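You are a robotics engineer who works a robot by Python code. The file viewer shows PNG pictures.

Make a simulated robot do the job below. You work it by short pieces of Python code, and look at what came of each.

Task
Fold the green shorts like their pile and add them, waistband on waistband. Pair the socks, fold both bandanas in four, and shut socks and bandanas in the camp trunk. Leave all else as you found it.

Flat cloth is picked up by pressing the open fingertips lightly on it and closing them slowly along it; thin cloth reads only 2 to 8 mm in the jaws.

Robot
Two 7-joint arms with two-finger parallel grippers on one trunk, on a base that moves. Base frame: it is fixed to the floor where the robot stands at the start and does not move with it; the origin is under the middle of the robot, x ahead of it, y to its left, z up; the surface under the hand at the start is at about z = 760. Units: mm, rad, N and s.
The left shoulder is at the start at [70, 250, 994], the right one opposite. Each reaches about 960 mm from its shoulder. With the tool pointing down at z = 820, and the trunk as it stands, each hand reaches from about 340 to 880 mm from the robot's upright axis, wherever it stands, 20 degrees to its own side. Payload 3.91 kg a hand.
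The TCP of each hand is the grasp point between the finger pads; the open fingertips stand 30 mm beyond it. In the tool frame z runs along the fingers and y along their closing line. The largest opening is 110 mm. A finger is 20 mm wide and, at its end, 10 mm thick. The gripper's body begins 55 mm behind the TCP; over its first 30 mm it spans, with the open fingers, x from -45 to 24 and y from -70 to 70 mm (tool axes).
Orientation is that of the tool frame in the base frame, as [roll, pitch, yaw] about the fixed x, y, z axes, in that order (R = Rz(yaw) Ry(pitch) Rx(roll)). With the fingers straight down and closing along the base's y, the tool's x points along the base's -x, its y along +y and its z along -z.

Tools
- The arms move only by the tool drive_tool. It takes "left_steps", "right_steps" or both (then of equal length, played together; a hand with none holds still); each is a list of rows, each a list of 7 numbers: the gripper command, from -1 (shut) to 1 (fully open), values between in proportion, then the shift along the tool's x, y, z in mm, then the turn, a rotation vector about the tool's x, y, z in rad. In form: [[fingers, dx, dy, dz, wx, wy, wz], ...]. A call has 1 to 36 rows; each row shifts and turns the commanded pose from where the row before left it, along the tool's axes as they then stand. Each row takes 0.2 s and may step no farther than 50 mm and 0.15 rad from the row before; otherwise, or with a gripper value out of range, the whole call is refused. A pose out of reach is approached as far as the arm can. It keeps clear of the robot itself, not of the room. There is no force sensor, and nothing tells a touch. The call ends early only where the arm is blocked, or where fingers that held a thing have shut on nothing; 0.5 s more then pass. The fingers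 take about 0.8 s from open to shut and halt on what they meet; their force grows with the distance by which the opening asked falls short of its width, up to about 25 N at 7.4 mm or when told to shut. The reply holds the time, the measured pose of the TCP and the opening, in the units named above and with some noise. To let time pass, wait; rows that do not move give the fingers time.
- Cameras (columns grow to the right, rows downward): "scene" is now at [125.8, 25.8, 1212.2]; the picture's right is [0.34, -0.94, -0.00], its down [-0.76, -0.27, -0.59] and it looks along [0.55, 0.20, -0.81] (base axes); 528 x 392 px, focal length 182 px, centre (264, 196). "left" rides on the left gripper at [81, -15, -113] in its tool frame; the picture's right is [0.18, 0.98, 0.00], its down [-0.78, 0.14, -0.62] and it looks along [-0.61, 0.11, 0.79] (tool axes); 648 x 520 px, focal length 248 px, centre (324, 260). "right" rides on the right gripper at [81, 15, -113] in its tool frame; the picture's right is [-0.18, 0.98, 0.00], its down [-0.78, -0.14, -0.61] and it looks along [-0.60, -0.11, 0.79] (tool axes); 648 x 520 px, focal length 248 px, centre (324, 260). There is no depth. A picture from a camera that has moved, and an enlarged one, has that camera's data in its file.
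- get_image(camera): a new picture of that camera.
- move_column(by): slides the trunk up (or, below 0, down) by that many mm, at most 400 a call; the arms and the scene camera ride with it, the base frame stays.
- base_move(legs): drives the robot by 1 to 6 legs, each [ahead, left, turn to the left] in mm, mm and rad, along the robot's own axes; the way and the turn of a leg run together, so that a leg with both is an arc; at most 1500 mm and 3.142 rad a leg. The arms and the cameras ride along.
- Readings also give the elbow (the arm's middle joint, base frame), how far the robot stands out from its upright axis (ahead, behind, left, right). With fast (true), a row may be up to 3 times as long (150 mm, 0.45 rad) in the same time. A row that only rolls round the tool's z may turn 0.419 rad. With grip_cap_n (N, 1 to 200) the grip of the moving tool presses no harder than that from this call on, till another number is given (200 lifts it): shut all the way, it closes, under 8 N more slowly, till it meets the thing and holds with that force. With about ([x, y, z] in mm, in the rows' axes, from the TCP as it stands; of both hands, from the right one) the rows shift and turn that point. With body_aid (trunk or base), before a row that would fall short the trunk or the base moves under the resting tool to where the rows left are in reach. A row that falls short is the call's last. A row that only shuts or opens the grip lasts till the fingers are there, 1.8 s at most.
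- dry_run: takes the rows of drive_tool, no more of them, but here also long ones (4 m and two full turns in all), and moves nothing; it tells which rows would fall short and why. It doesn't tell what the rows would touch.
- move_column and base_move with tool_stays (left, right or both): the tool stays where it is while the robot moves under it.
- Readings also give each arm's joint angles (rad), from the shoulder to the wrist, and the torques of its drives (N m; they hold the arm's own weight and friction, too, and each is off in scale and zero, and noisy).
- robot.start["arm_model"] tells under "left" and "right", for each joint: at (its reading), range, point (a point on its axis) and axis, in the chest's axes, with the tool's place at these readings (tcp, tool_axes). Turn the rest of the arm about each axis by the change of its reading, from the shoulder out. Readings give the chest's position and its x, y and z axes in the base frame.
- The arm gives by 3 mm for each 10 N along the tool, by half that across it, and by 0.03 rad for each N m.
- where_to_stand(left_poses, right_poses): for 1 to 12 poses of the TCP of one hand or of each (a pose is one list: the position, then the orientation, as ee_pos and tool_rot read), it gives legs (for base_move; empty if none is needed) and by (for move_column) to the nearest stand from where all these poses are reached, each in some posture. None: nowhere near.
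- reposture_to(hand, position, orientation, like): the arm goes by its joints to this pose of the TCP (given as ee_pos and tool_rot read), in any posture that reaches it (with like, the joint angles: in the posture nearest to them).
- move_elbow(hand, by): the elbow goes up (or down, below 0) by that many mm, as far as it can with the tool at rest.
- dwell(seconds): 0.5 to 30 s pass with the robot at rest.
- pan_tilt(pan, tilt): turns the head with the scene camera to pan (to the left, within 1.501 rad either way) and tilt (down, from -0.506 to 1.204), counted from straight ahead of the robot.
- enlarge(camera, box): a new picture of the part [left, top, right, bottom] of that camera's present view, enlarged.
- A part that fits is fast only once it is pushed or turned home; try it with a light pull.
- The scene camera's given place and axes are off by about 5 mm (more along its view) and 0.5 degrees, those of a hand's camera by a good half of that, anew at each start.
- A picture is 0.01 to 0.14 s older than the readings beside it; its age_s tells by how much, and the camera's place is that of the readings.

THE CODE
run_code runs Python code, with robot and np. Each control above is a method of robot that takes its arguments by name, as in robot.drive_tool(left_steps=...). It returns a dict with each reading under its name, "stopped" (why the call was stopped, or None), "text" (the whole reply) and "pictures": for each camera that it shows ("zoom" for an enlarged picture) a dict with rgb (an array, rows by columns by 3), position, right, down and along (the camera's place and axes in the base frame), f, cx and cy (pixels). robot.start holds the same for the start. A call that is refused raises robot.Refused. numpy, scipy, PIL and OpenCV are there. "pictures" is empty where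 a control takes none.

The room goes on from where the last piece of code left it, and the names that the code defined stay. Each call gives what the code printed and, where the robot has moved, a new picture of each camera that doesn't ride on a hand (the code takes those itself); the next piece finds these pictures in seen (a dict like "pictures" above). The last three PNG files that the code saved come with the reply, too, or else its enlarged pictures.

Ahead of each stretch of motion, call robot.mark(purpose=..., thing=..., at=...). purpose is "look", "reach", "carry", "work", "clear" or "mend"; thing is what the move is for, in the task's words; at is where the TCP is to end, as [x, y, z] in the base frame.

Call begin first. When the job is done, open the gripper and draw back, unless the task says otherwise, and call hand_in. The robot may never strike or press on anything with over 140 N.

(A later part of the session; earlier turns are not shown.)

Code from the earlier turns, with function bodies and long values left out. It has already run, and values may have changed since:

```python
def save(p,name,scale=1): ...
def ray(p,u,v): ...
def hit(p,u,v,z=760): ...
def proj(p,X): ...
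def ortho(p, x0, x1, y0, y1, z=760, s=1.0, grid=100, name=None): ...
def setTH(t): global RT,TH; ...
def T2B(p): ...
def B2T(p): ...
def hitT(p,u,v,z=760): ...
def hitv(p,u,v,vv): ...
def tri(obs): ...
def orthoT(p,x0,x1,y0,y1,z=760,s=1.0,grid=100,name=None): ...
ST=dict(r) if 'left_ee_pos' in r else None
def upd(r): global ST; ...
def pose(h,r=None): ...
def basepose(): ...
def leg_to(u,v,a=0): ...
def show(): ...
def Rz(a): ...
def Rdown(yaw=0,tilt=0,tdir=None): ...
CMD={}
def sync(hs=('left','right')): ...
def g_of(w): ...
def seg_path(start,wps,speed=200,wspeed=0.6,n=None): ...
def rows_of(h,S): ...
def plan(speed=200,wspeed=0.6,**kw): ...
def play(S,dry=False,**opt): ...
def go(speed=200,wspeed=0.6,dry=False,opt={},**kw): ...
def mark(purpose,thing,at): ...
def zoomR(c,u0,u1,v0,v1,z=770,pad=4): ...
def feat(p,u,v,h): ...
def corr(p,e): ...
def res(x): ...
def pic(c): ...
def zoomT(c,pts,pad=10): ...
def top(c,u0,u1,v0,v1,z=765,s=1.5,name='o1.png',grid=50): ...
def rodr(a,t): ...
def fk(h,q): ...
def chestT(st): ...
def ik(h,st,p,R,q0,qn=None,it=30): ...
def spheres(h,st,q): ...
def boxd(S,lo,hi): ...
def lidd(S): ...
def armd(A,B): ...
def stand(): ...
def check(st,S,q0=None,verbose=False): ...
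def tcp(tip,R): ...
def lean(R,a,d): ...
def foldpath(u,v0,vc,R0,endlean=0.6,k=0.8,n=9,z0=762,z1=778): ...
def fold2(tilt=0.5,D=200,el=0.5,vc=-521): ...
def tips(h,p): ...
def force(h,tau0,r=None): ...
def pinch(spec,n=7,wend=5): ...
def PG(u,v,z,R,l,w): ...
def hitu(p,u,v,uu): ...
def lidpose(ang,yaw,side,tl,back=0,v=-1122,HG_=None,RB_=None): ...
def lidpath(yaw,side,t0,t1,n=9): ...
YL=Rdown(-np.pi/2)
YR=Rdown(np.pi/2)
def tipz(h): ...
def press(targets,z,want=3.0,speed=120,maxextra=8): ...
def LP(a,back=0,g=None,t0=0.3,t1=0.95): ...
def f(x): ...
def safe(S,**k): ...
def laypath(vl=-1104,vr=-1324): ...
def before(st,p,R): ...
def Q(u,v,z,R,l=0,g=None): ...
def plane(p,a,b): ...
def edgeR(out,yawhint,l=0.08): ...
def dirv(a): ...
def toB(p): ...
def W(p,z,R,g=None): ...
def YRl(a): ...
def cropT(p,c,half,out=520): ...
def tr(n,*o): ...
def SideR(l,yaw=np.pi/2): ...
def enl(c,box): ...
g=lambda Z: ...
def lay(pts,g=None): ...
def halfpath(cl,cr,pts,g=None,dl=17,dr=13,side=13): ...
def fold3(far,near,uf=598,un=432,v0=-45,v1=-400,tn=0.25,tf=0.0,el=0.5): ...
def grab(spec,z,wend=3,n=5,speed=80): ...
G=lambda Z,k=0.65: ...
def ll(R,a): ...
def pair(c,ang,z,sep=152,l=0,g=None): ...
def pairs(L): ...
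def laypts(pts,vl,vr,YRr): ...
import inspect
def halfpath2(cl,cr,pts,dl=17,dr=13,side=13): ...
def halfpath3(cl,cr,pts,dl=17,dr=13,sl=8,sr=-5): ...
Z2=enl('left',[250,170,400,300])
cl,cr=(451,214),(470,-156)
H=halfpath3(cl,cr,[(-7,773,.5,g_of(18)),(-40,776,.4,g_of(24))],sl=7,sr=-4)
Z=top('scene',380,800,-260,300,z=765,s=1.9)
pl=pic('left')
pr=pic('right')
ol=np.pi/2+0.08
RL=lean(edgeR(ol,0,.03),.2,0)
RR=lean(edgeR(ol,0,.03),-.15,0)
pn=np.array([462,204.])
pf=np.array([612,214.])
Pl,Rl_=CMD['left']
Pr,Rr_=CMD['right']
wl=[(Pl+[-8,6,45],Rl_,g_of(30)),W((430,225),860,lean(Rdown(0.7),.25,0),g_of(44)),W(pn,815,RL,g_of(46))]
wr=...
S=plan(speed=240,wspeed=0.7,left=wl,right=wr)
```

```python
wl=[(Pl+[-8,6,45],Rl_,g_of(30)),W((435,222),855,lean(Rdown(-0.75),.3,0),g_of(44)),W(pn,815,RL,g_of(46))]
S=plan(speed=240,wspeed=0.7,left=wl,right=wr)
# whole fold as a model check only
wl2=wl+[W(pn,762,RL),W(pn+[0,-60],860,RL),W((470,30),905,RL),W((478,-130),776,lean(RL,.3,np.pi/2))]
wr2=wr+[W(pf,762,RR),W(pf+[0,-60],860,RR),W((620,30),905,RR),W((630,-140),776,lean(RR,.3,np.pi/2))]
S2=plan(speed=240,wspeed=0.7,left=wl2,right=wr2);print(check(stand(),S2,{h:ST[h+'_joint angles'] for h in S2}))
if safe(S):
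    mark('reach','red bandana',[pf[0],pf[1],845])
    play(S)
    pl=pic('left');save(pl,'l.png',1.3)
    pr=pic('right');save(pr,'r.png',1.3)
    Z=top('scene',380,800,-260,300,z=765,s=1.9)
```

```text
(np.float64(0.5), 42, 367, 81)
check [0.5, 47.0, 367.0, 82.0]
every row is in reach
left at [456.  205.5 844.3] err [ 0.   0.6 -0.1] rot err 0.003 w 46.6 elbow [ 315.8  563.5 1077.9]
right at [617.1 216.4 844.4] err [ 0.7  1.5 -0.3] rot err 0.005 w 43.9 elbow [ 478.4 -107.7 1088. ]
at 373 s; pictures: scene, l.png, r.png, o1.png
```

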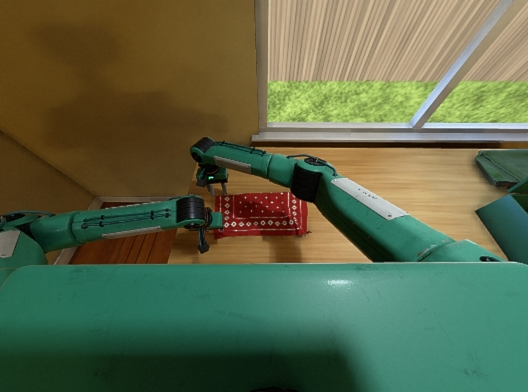

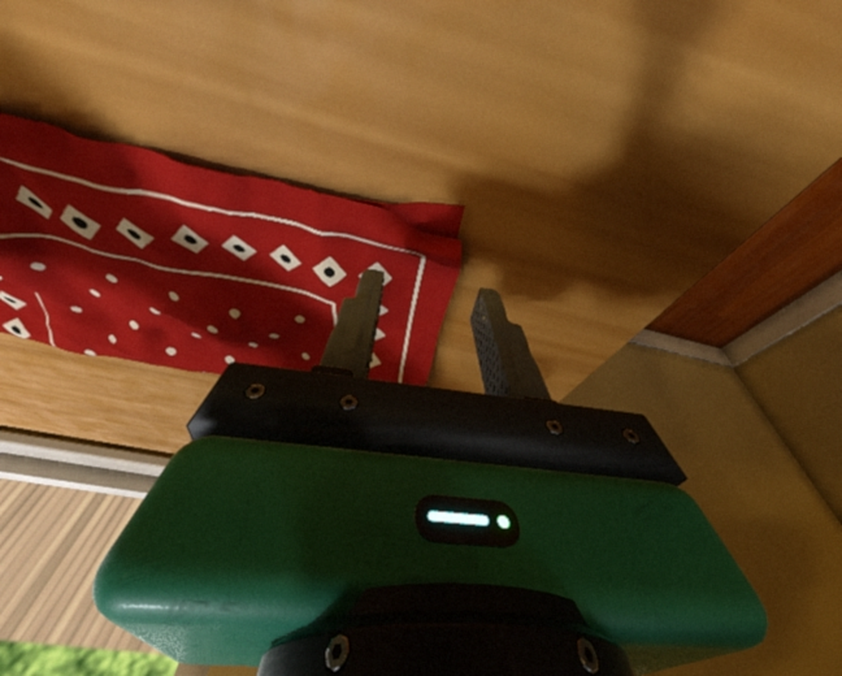

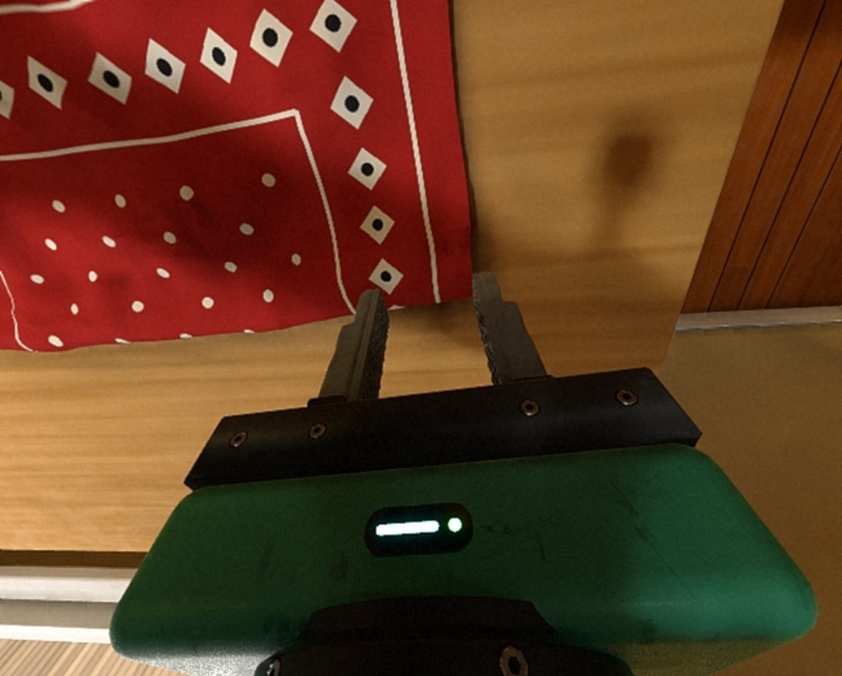

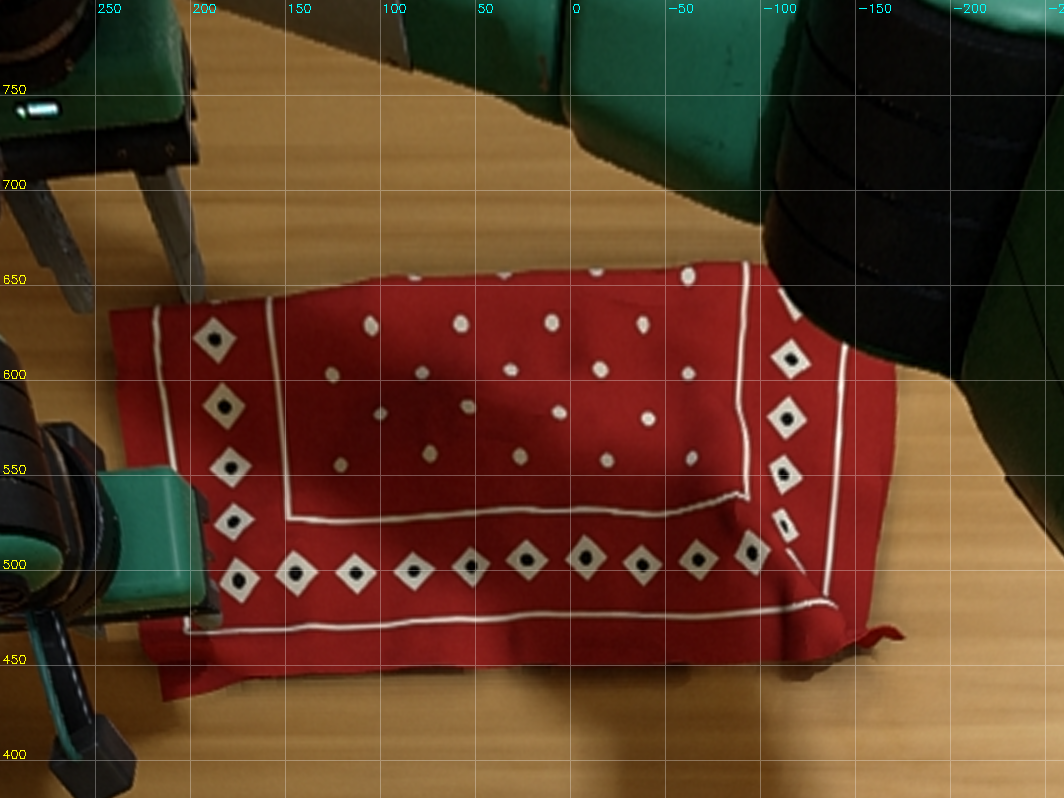

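```python
Za=enl('left',[270,130,400,240]);save(Za,'za.png',1.5)
Zb=enl('right',[290,130,420,260]);save(Zb,'zb.png',1.5)
Zc=enl('scene',[285,215,320,245]);save(Zc,'zc.png',1.5)
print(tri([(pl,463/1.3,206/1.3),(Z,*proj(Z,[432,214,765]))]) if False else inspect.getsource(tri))
```

```text
at 373 s; pictures: za.png, zb.png, zc.png
```

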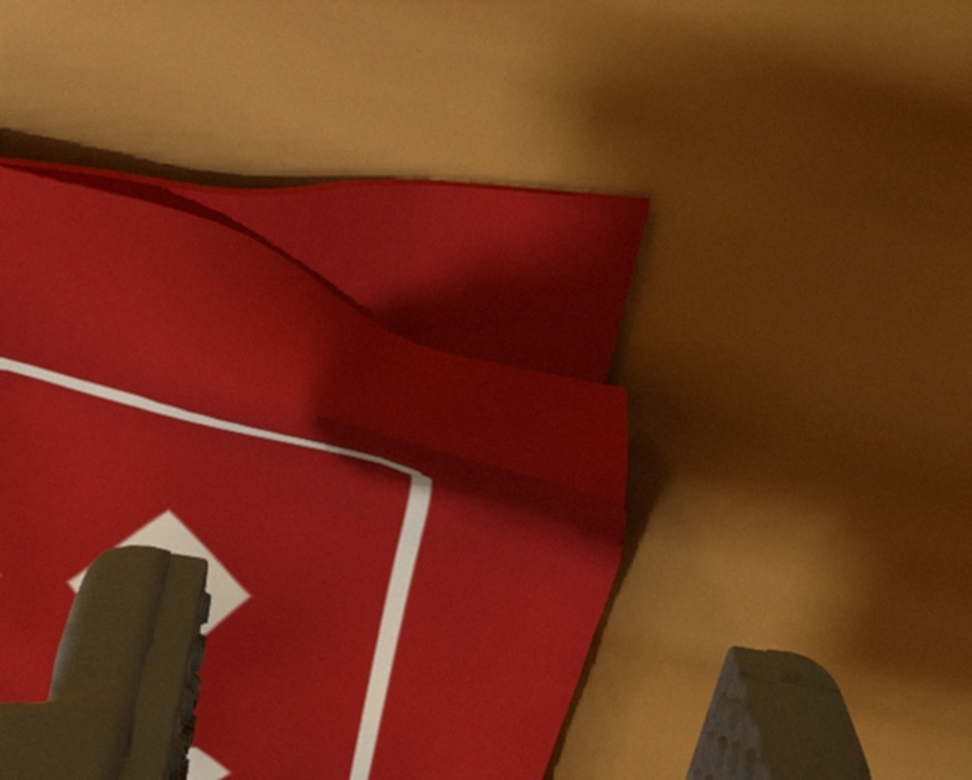

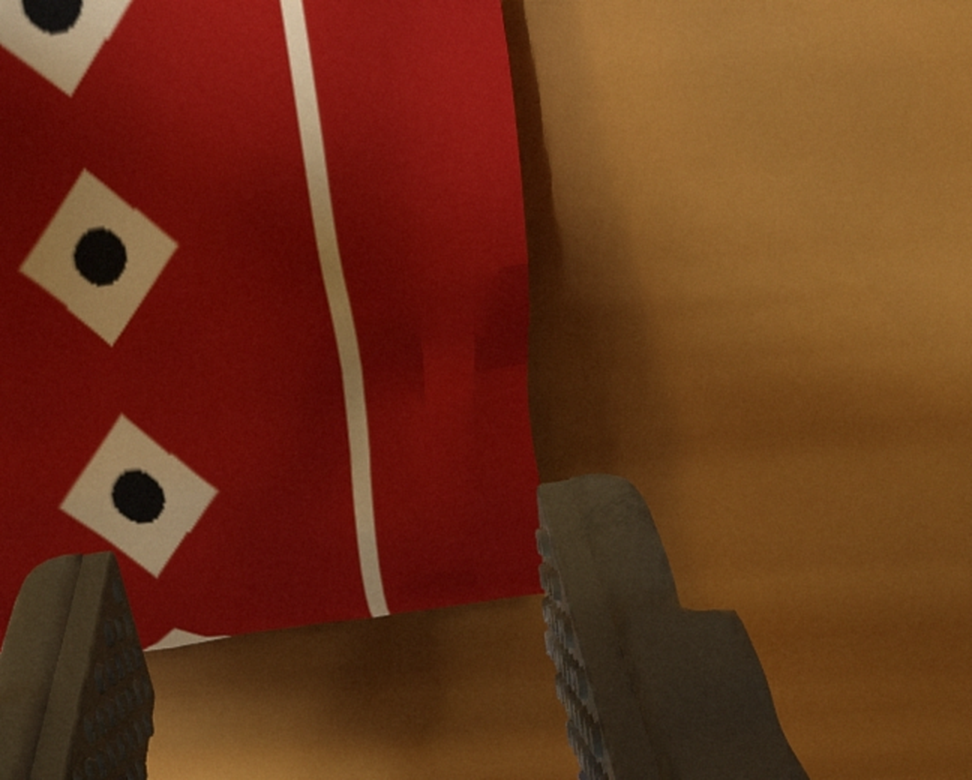

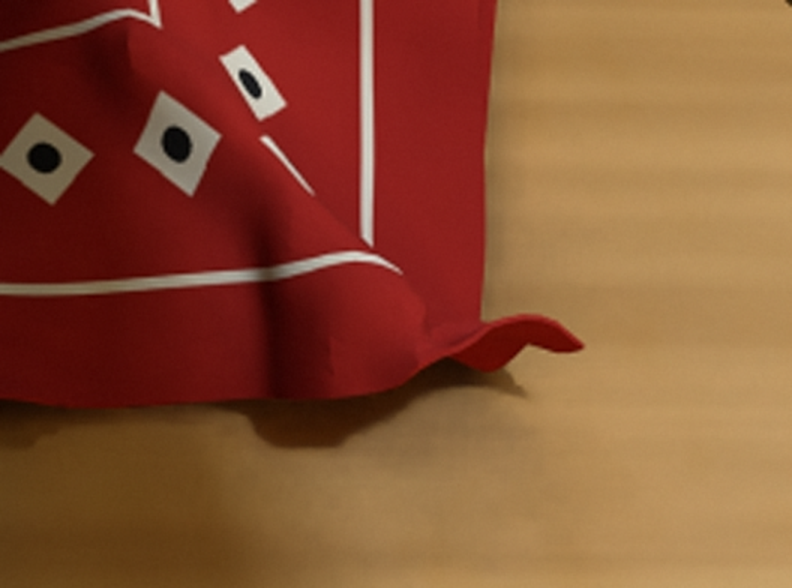

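```python
k=1.5
print('lower corner',hitT(Za,650/k,198/k,761),'lower edge',hitT(Za,608/k,380/k,761))
print('upper corner',hitT(Za,626/k,388/k,778),'crease',hitT(Za,622/k,550/k,766),'edge',hitT(Za,545/k,775/k,766))
print('far: corner',hitT(Zb,540/k,594/k,770),'edge',hitT(Zb,528/k,300/k,770),hitT(Zb,502/k,0,770),hitT(pr,448/1.3,0,768))
sc=pic('scene')
Zs=enl('scene',[205,185,240,245]);save(Zs,'zs.png',1.5)
print(Zs['rgb'].shape)
```

```text
lower corner [436.  217.4 761. ] lower edge [457.1 220.1 761. ]
upper corner [447.8 218.9 778. ] crease [475.  228.1 766. ] edge [512.5 230.4 766. ]
far: corner [631.4 237.6 770. ] edge [590.8 236.6 770. ] [556.2 234.1 770. ] [488.4 228.2 768. ]
(392, 528, 3)
at 373 s; pictures: zs.png
```

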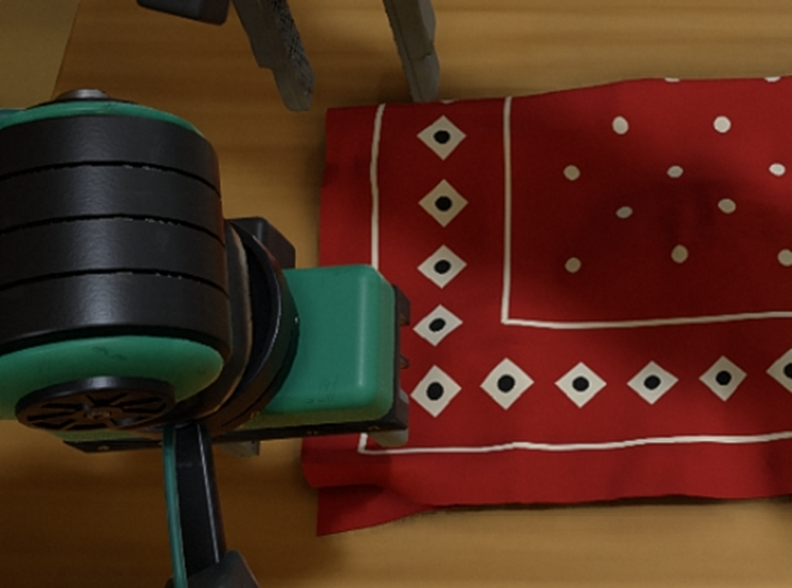

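```python
ol=np.pi/2+0.08
pn=np.array([470,208.]);pf=np.array([612,219.])
mark('reach','red bandana',[pf[0],pf[1],790])
ok=grab({'left':(pn,RL,ol),'right':(pf,RR,ol)},{'left':761,'right':758},wend=4,n=6)
print(ok)
Za=enl('left',[250,150,400,280]);save(Za,'za.png',1.5)
Zb=enl('right',[250,150,400,280]);save(Zb,'zb.png',1.5)
Zs=enl('scene',[195,175,265,245]);save(Zs,'zs.png',1.5)
```

```text
left at [463.3 209.6 793.5] err [-0.6  0.7  3.1] rot err 0.004 w 46.6 elbow [ 307.8  556.7 1061. ]
right at [616.9 222.7 792.3] err [0.5 2.8 4.6] rot err 0.013 w 43.9 elbow [ 457.7  -79.5 1073.9]
{'left': array([469.5, 208.7, 764.1]), 'right': array([612.8, 221.5, 762.6])}
left at [466.1 189.2 794.2] err [0.5 1.2 3.7] rot err 0.002 w 8.2 elbow [ 323.   542.4 1052.1]
right at [618.  203.2 792.8] err [-0.1  4.2  3.5] rot err 0.004 w 2.9 elbow [ 467.2 -107.9 1067. ]
True
at 376 s; pictures: scene, za.png, zb.png, zs.png
```

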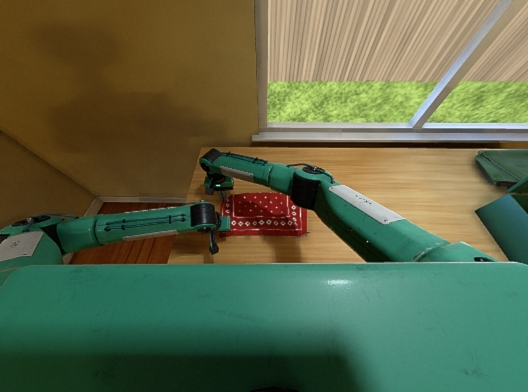

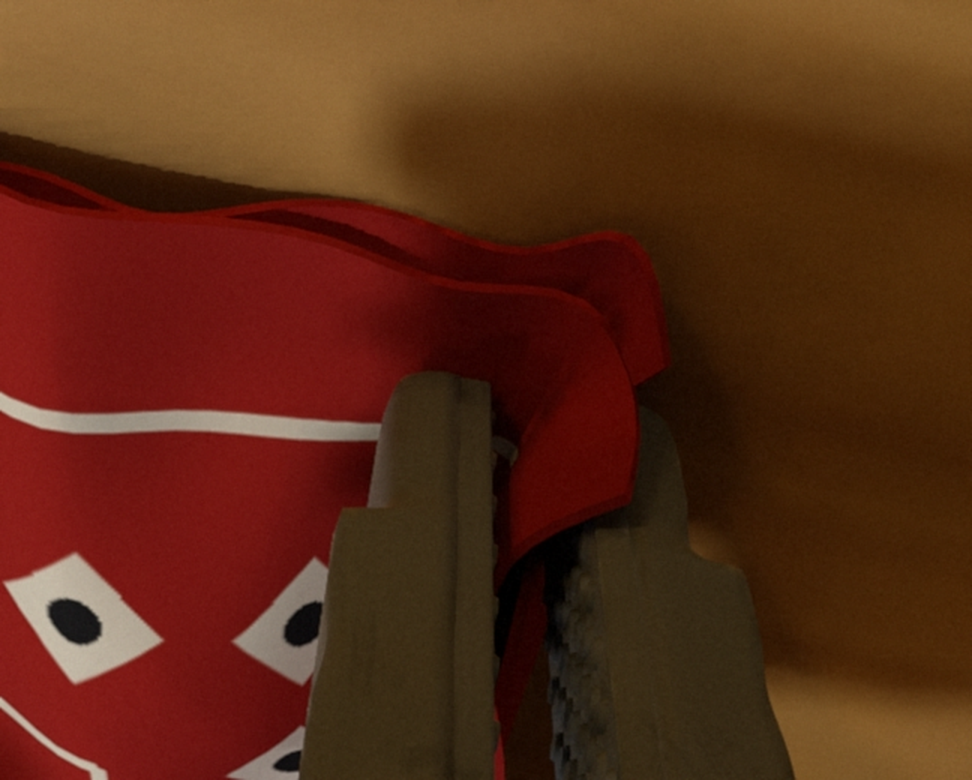

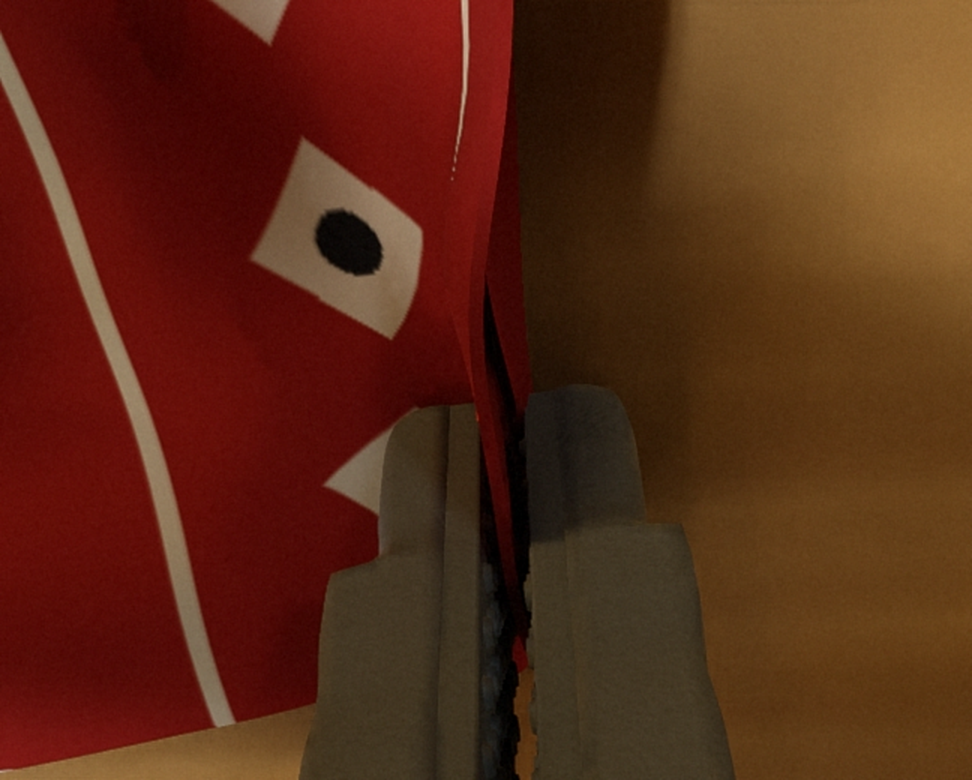

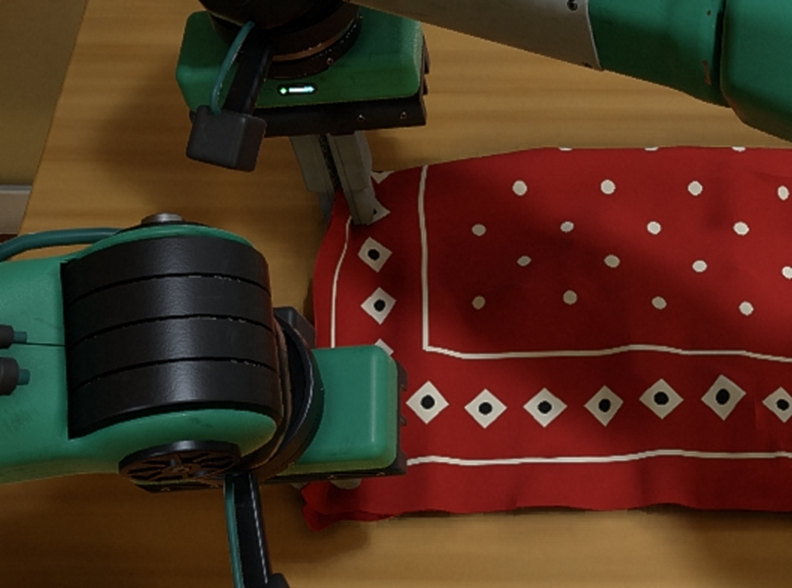

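```python
def arc(h,u0,u1,vv,R0):
    out=[]
    for f,v,z,l in vv:
        a=-0.17*f
        out.append(W((u0+(u1-u0)*f,v),z,lean(Rz(a)@R0,l,np.pi/2),-1))
    return out
vL=[(0.02,180,785,0),(.15,145,840,0),(.33,92,888,.03),(.52,30,905,.08),(.7,-35,886,.14),(.87,-92,835,.2),(1,-124,778,.25)]
vR=[(f,v+11-24*f,z,l*1.3) for f,v,z,l in vL]
wl=arc('left',472,487,vL,RL);wr=arc('right',613,630,vR,RR)
S=plan(speed=160,left=wl,right=wr)
if safe(S):
    mark('work','red bandana',wr[-1][0])
    play(S)
    Z=top('scene',380,760,-260,140,z=767,s=2.4)
    Za=pic('left');save(Za,'za.png',1.3)
    Zb=pic('right');save(Zb,'zb.png',1.3)
```

```text
check [0.4, 39.0, 384.0, 135.0]
every row is in reach
left at [ 481.  -128.9  807. ] err [-0.2  0.5  0.1] rot err 0.004 w 3.1 elbow [ 470.1  204.9 1040.2]
right at [ 634.6 -144.5  806.5] err [0.1 1.8 0.3] rot err 0.006 w 2.9 elbow [ 408.9 -467.7 1050. ]
at 380 s; pictures: scene, o1.png, za.png, zb.png
```

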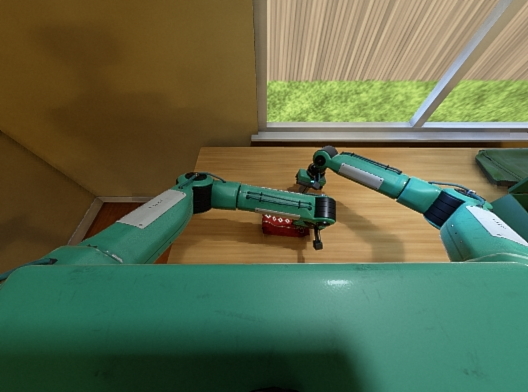

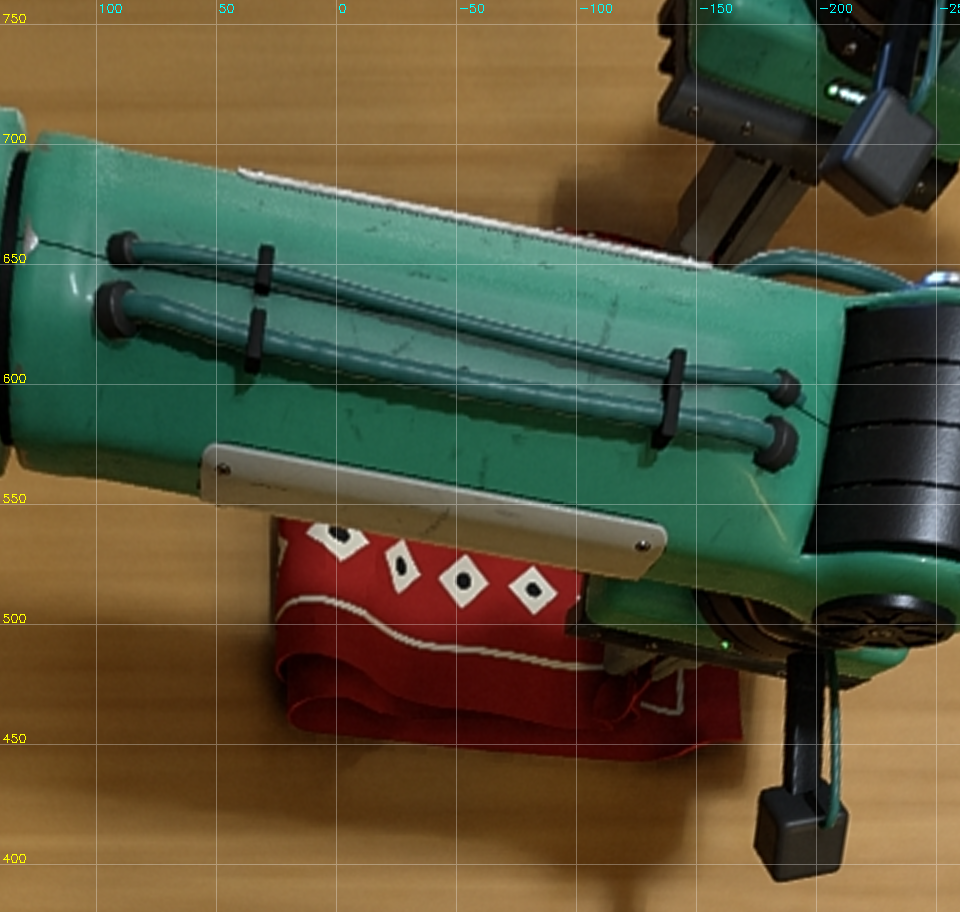

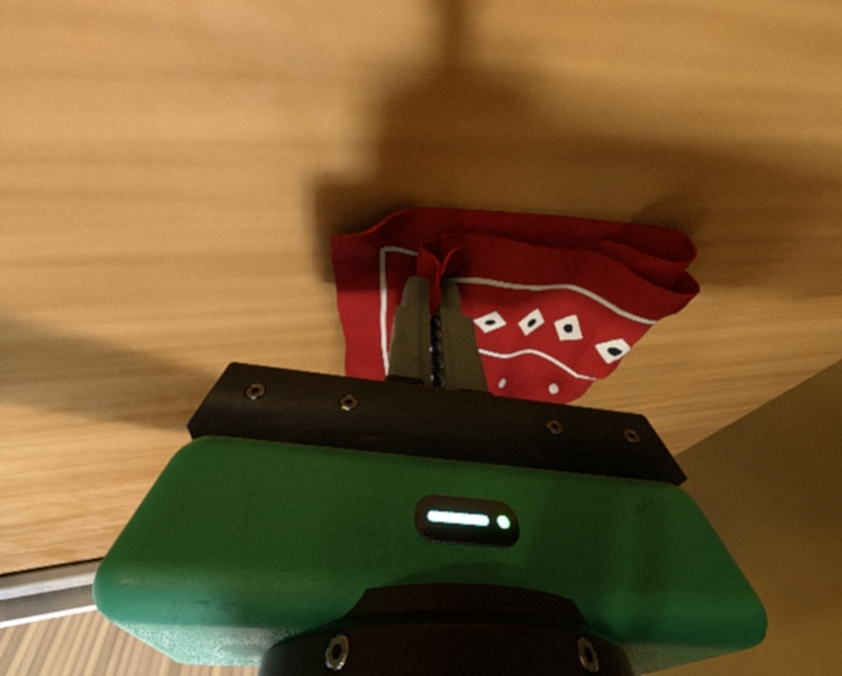

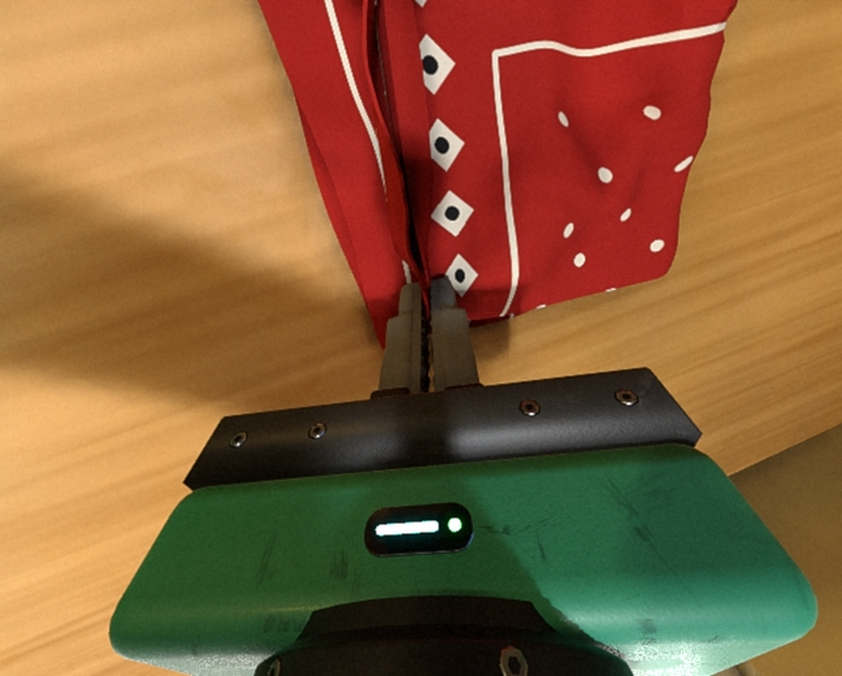

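```python
k=1.3
print('L: corner',hitT(Za,332/k,236/k,768),'edge',hitT(Za,345/k,375/k,766),'near edge',hitT(Za,420/k,208/k,766),hitT(Za,600/k,221/k,766),'top near edge',hitT(Za,470/k,236/k,778),hitT(Za,600/k,255/k,785))
print('R: edge',hitT(Zb,259/k,0,766),hitT(Zb,310/k,165/k,764),hitT(Zb,386/k,347/k,766),'far edge',hitT(Zb,510/k,317/k,775),hitT(Zb,665/k,275/k,785))
for h in('left','right'):print(h,tipz(h))
Zc=enl('left',[240,140,400,270]);save(Zc,'zc.png',1.5)
Zd=enl('right',[240,140,400,280]);save(Zd,'zd.png',1.5)
```

```text
L: corner [ 458.2 -165.9  768. ] edge [ 565.6 -170.6  766. ] near edge [ 446.7 -127.3  766. ] [454.2 -35.1 766. ] top near edge [ 453.6 -106.5  778. ] [460.9 -42.6 785. ]
R: edge [ 505.6 -167.9  766. ] [ 557.6 -171.5  764. ] [ 652.4 -167.3  766. ] far edge [656.9 -95.2 775. ] [660.9  -0.2 785. ]
left [ 486.7 -123.5  778. ]
right [ 630.2 -135.4  778.3]
at 380 s; pictures: zc.png, zd.png
```

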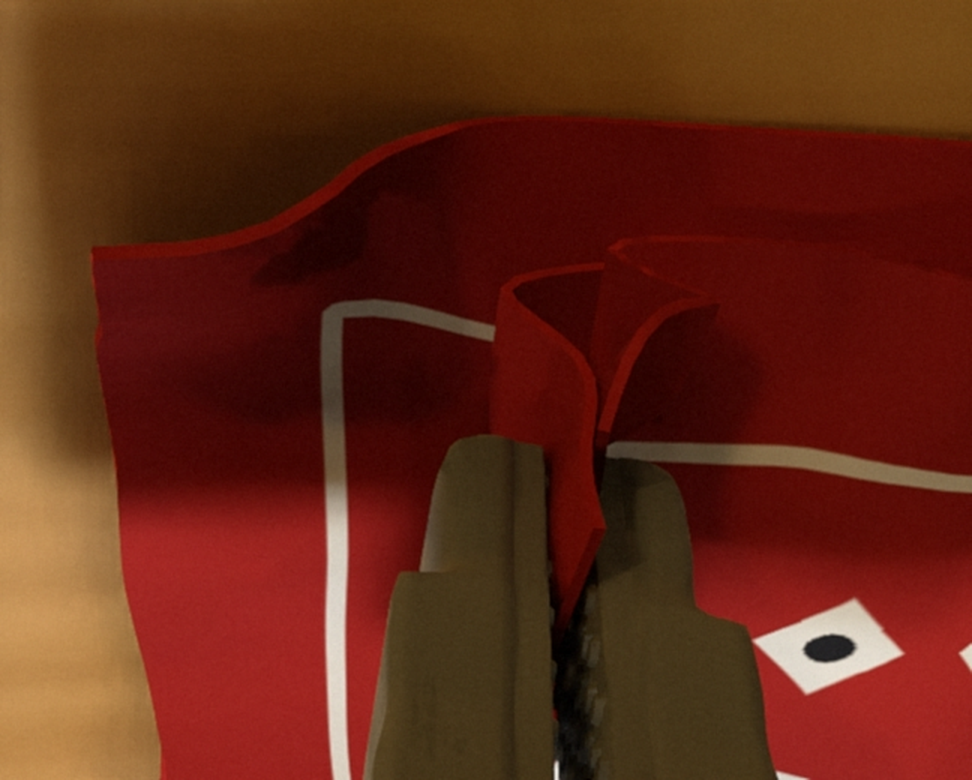

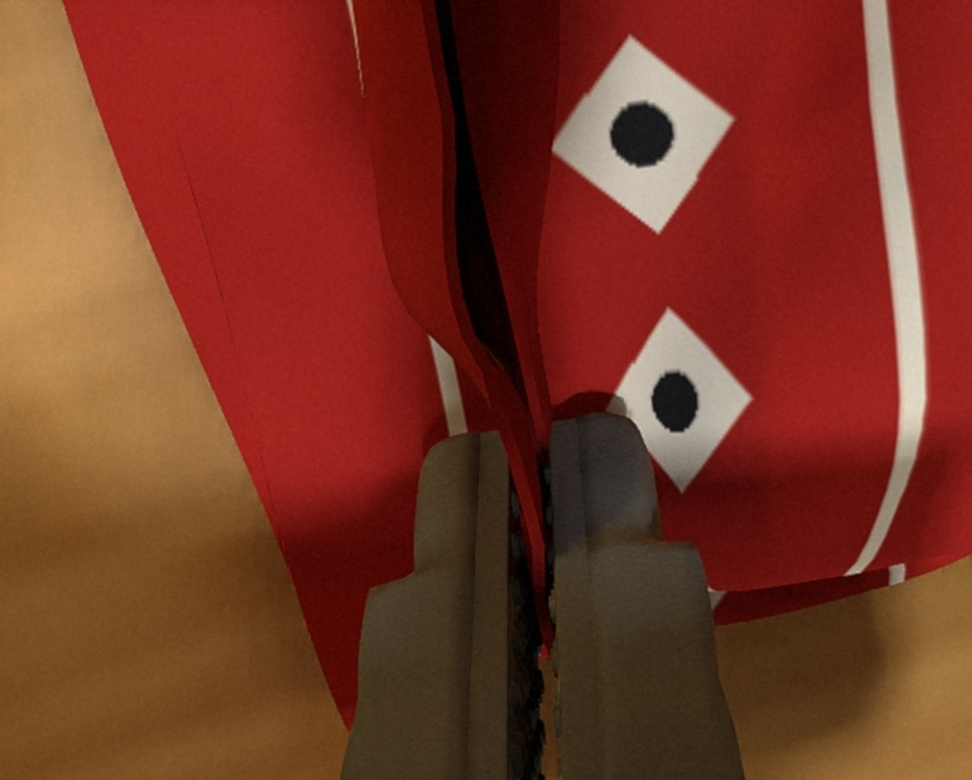

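```python
RLe=Rz(-.1)@RL;RRe=Rz(-.1)@RR
def st(u,v,z,R,l,g): return W((u,v),z,lean(R,l,np.pi/2),g)
go(speed=40,wspeed=.3,left=[st(484,-133,776,RLe,.27,-1)],right=[st(629,-137,776,RRe,.33,-1)])
wl=[st(484,-141,776,RLe,.27,g_of(20)),st(483,-180,778,RLe,.25,g_of(26))]
wr=[st(629,-145,776,RRe,.33,g_of(20)),st(628,-184,778,RRe,.3,g_of(26))]
mark('clear','red bandana',wr[-1][0])
go(speed=45,wspeed=.25,left=wl,right=wr)
Za=pic('left');save(Za,'za.png',1.3)
Zb=pic('right');save(Zb,'zb.png',1.3)
```

```text
left at [ 478.7 -138.   804.9] err [0.6 1.3 0.2] rot err 0.001 w 3.1 elbow [ 465.3  189.4 1036.1]
right at [ 633.6 -144.8  804.6] err [0.2 1.4 0.4] rot err 0.003 w 2.9 elbow [ 408.9 -467.7 1050. ]
left at [ 477.2 -185.3  806. ] err [ 0.1  0.5 -0.8] rot err 0.004 w 24.5 elbow [ 454.8  146.4 1039.9]
right at [ 632.6 -191.3  806.9] err [0.1 1.  0.4] rot err 0.005 w 25.2 elbow [ 392.9 -492.9 1061. ]
at 383 s; pictures: scene, za.png, zb.png
```

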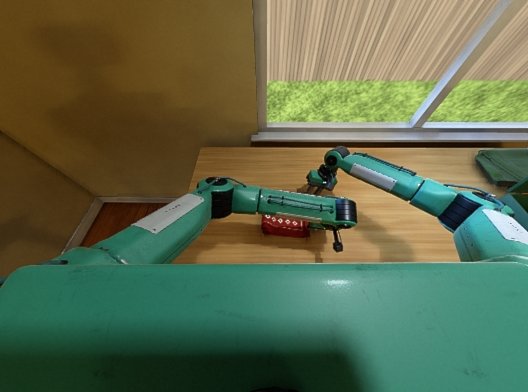

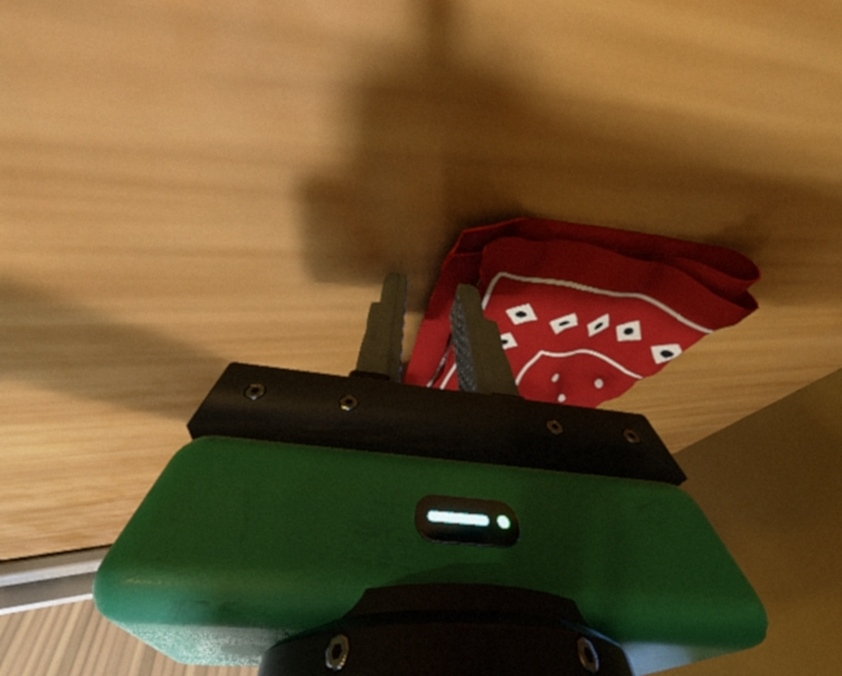

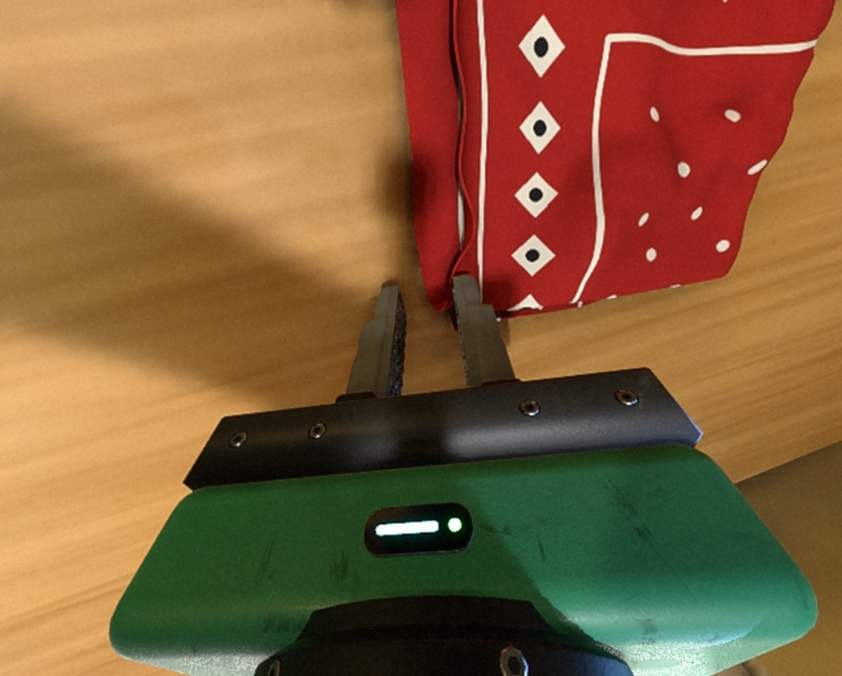

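```python
k=1.3
print('L: low corner',hitT(Za,463/k,229/k,768),'edge',hitT(Za,407/k,370/k,764),'top corner',hitT(Za,487/k,244/k,775))
print('R: low edge',hitT(Zb,396/k,0,764),hitT(Zb,412/k,190/k,764),hitT(Zb,436/k,310/k,766),'top edge',hitT(Zb,453/k,0,778),hitT(Zb,462/k,150/k,778),hitT(Zb,452/k,280/k,778))
Zc=enl('left',[290,140,450,300]);save(Zc,'zc.png',1.5)
Zd=enl('right',[270,60,450,270]);save(Zd,'zd.png',1.5)
Z=top('scene',380,760,-260,140,z=767,s=2.4)
```

```text
L: low corner [ 450.5 -165.1  768. ] edge [ 567.3 -177.1  764. ] top corner [ 453.4 -154.6  775. ]
R: low edge [ 510.9 -174.4  764. ] [ 576.8 -181.7  764. ] [ 639.3 -181.1  766. ] top edge [ 517.7 -157.2  778. ] [ 564.9 -160.   778. ] [ 620.4 -172.9  778. ]
at 383 s; pictures: zc.png, zd.png, o1.png
```

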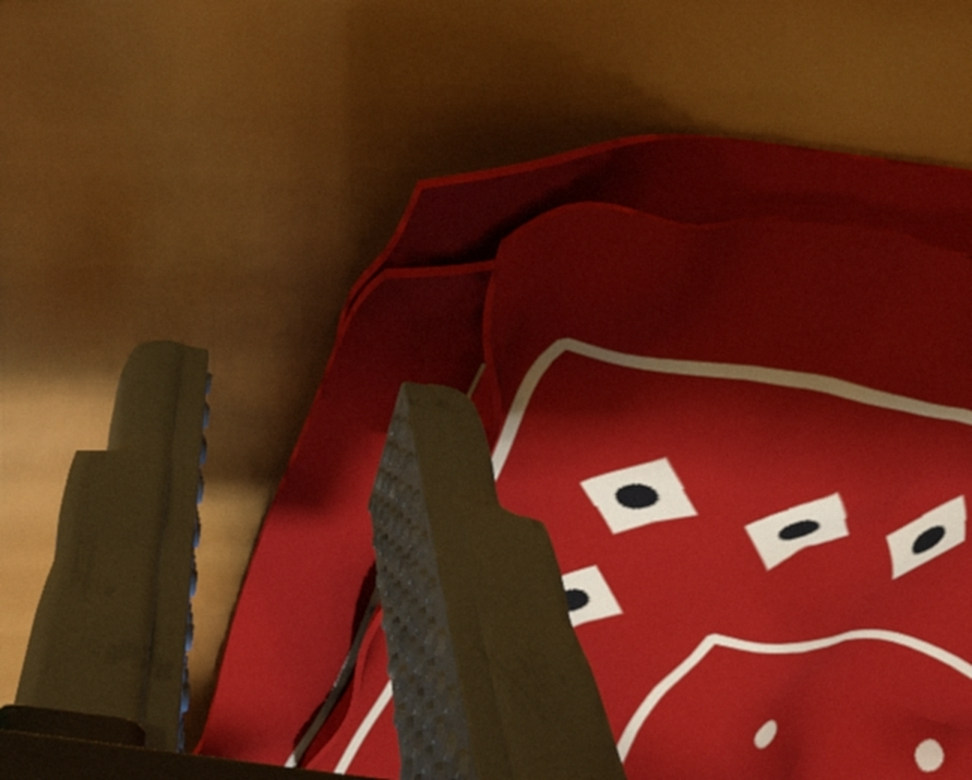

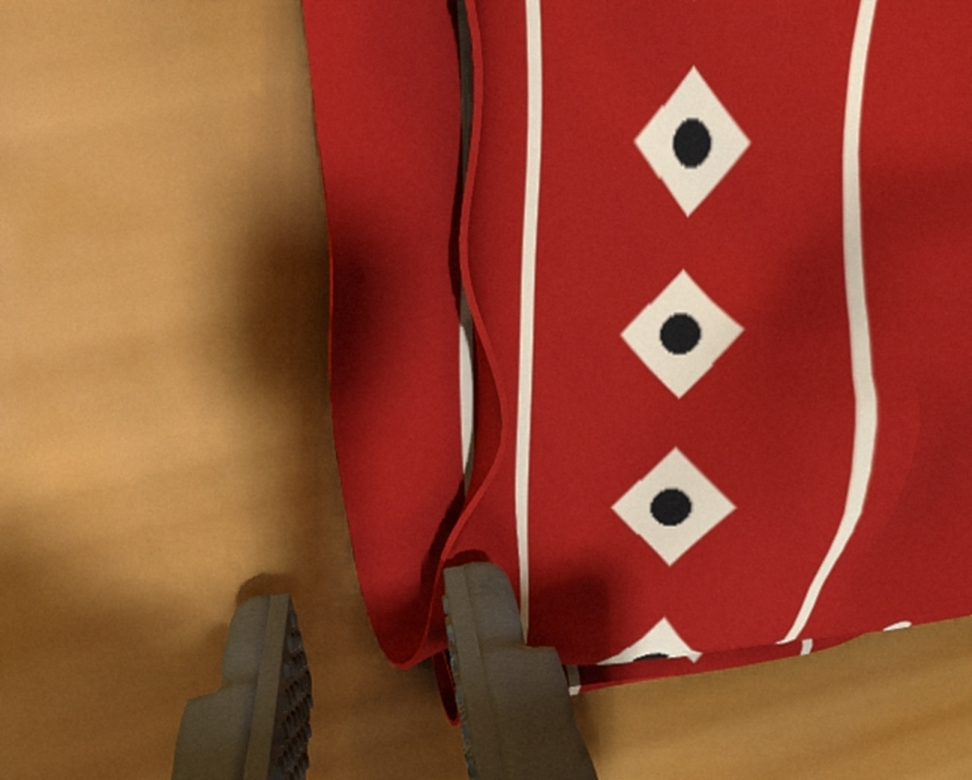

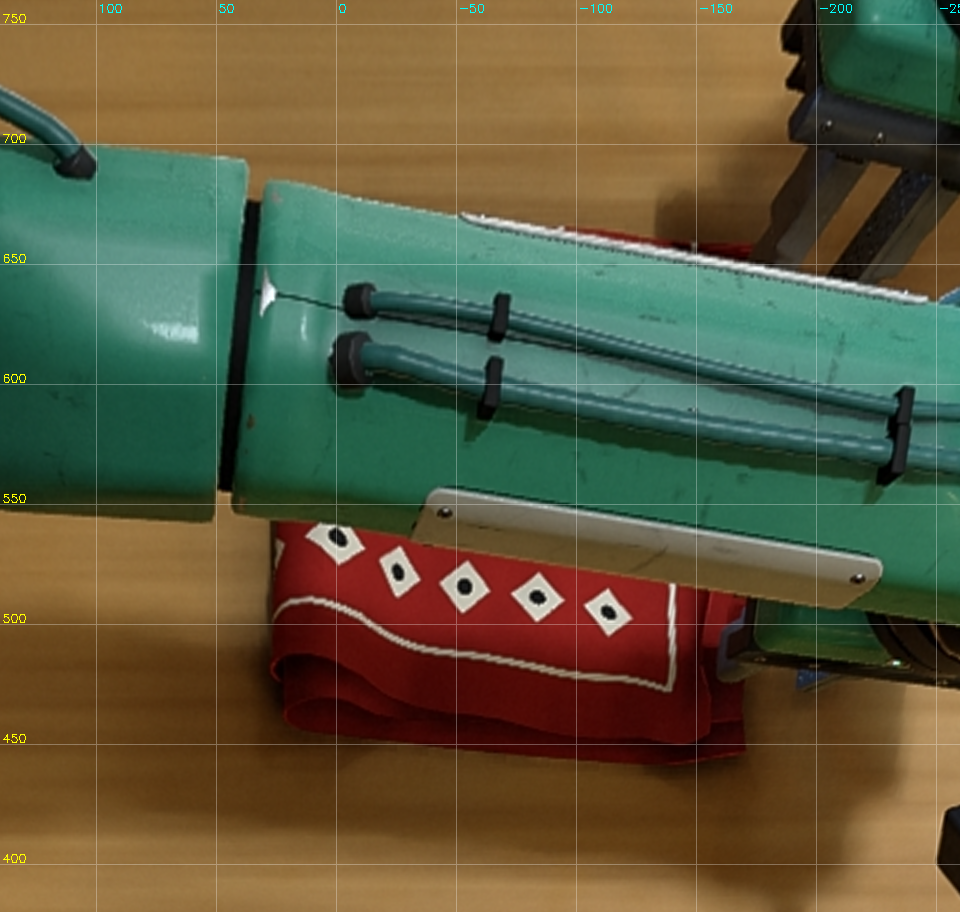

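```python
print(YR.round(2))
ol=np.pi/2-0.08
RL=edgeR(ol,0,.07);RR=edgeR(ol,3.1,.07)
pn=np.array([483,2.]);pf=np.array([634,-10.])
Pl,Rl_=CMD['left'];Pr,Rr_=CMD['right']
wl=[(Pl+[-3,-8,35],Rl_,g_of(28)),W((470,-110),850,lean(Rdown(-.08),.12,0),g_of(44)),W((472,-30),845,lean(Rdown(-.08),.08,0),g_of(48)),W(pn,825,RL,g_of(48))]
wr=[(Pr+[3,-8,35],Rr_,g_of(28)),W((655,-160),850,Rdown(0.8),g_of(44)),W((660,-100),855,Rdown(1.7),g_of(48)),W((650,-40),845,Rdown(2.5),g_of(48)),W(pf,825,RR,g_of(48))]
S=plan(speed=200,wspeed=0.72,left=wl,right=wr);print(len(S['left']))
if safe(S):
    mark('reach','red bandana',wr[-1][0])
    play(S)
    Za=pic('left');save(Za,'za.png',1.3)
    Zb=pic('right');save(Zb,'zb.png',1.3)
    Z=top('scene',380,760,-260,140,z=767,s=2.4)
```

```text
[[-0. -1.  0.]
 [-1.  0.  0.]
 [ 0.  0. -1.]]
24
check [0.5, 45.0, 362.0, 135.0]
every row is in reach
left at [483.2   5.  854.8] err [ 0.1  1.  -0.1] rot err 0.005 w 47.5 elbow [ 449.3  388.2 1046.9]
right at [633.8  -6.6 855.4] err [-0.4  1.3  0.5] rot err 0.008 w 46.1 elbow [ 511.5 -333.6 1130. ]
at 389 s; pictures: scene, za.png, zb.png, o1.png
```

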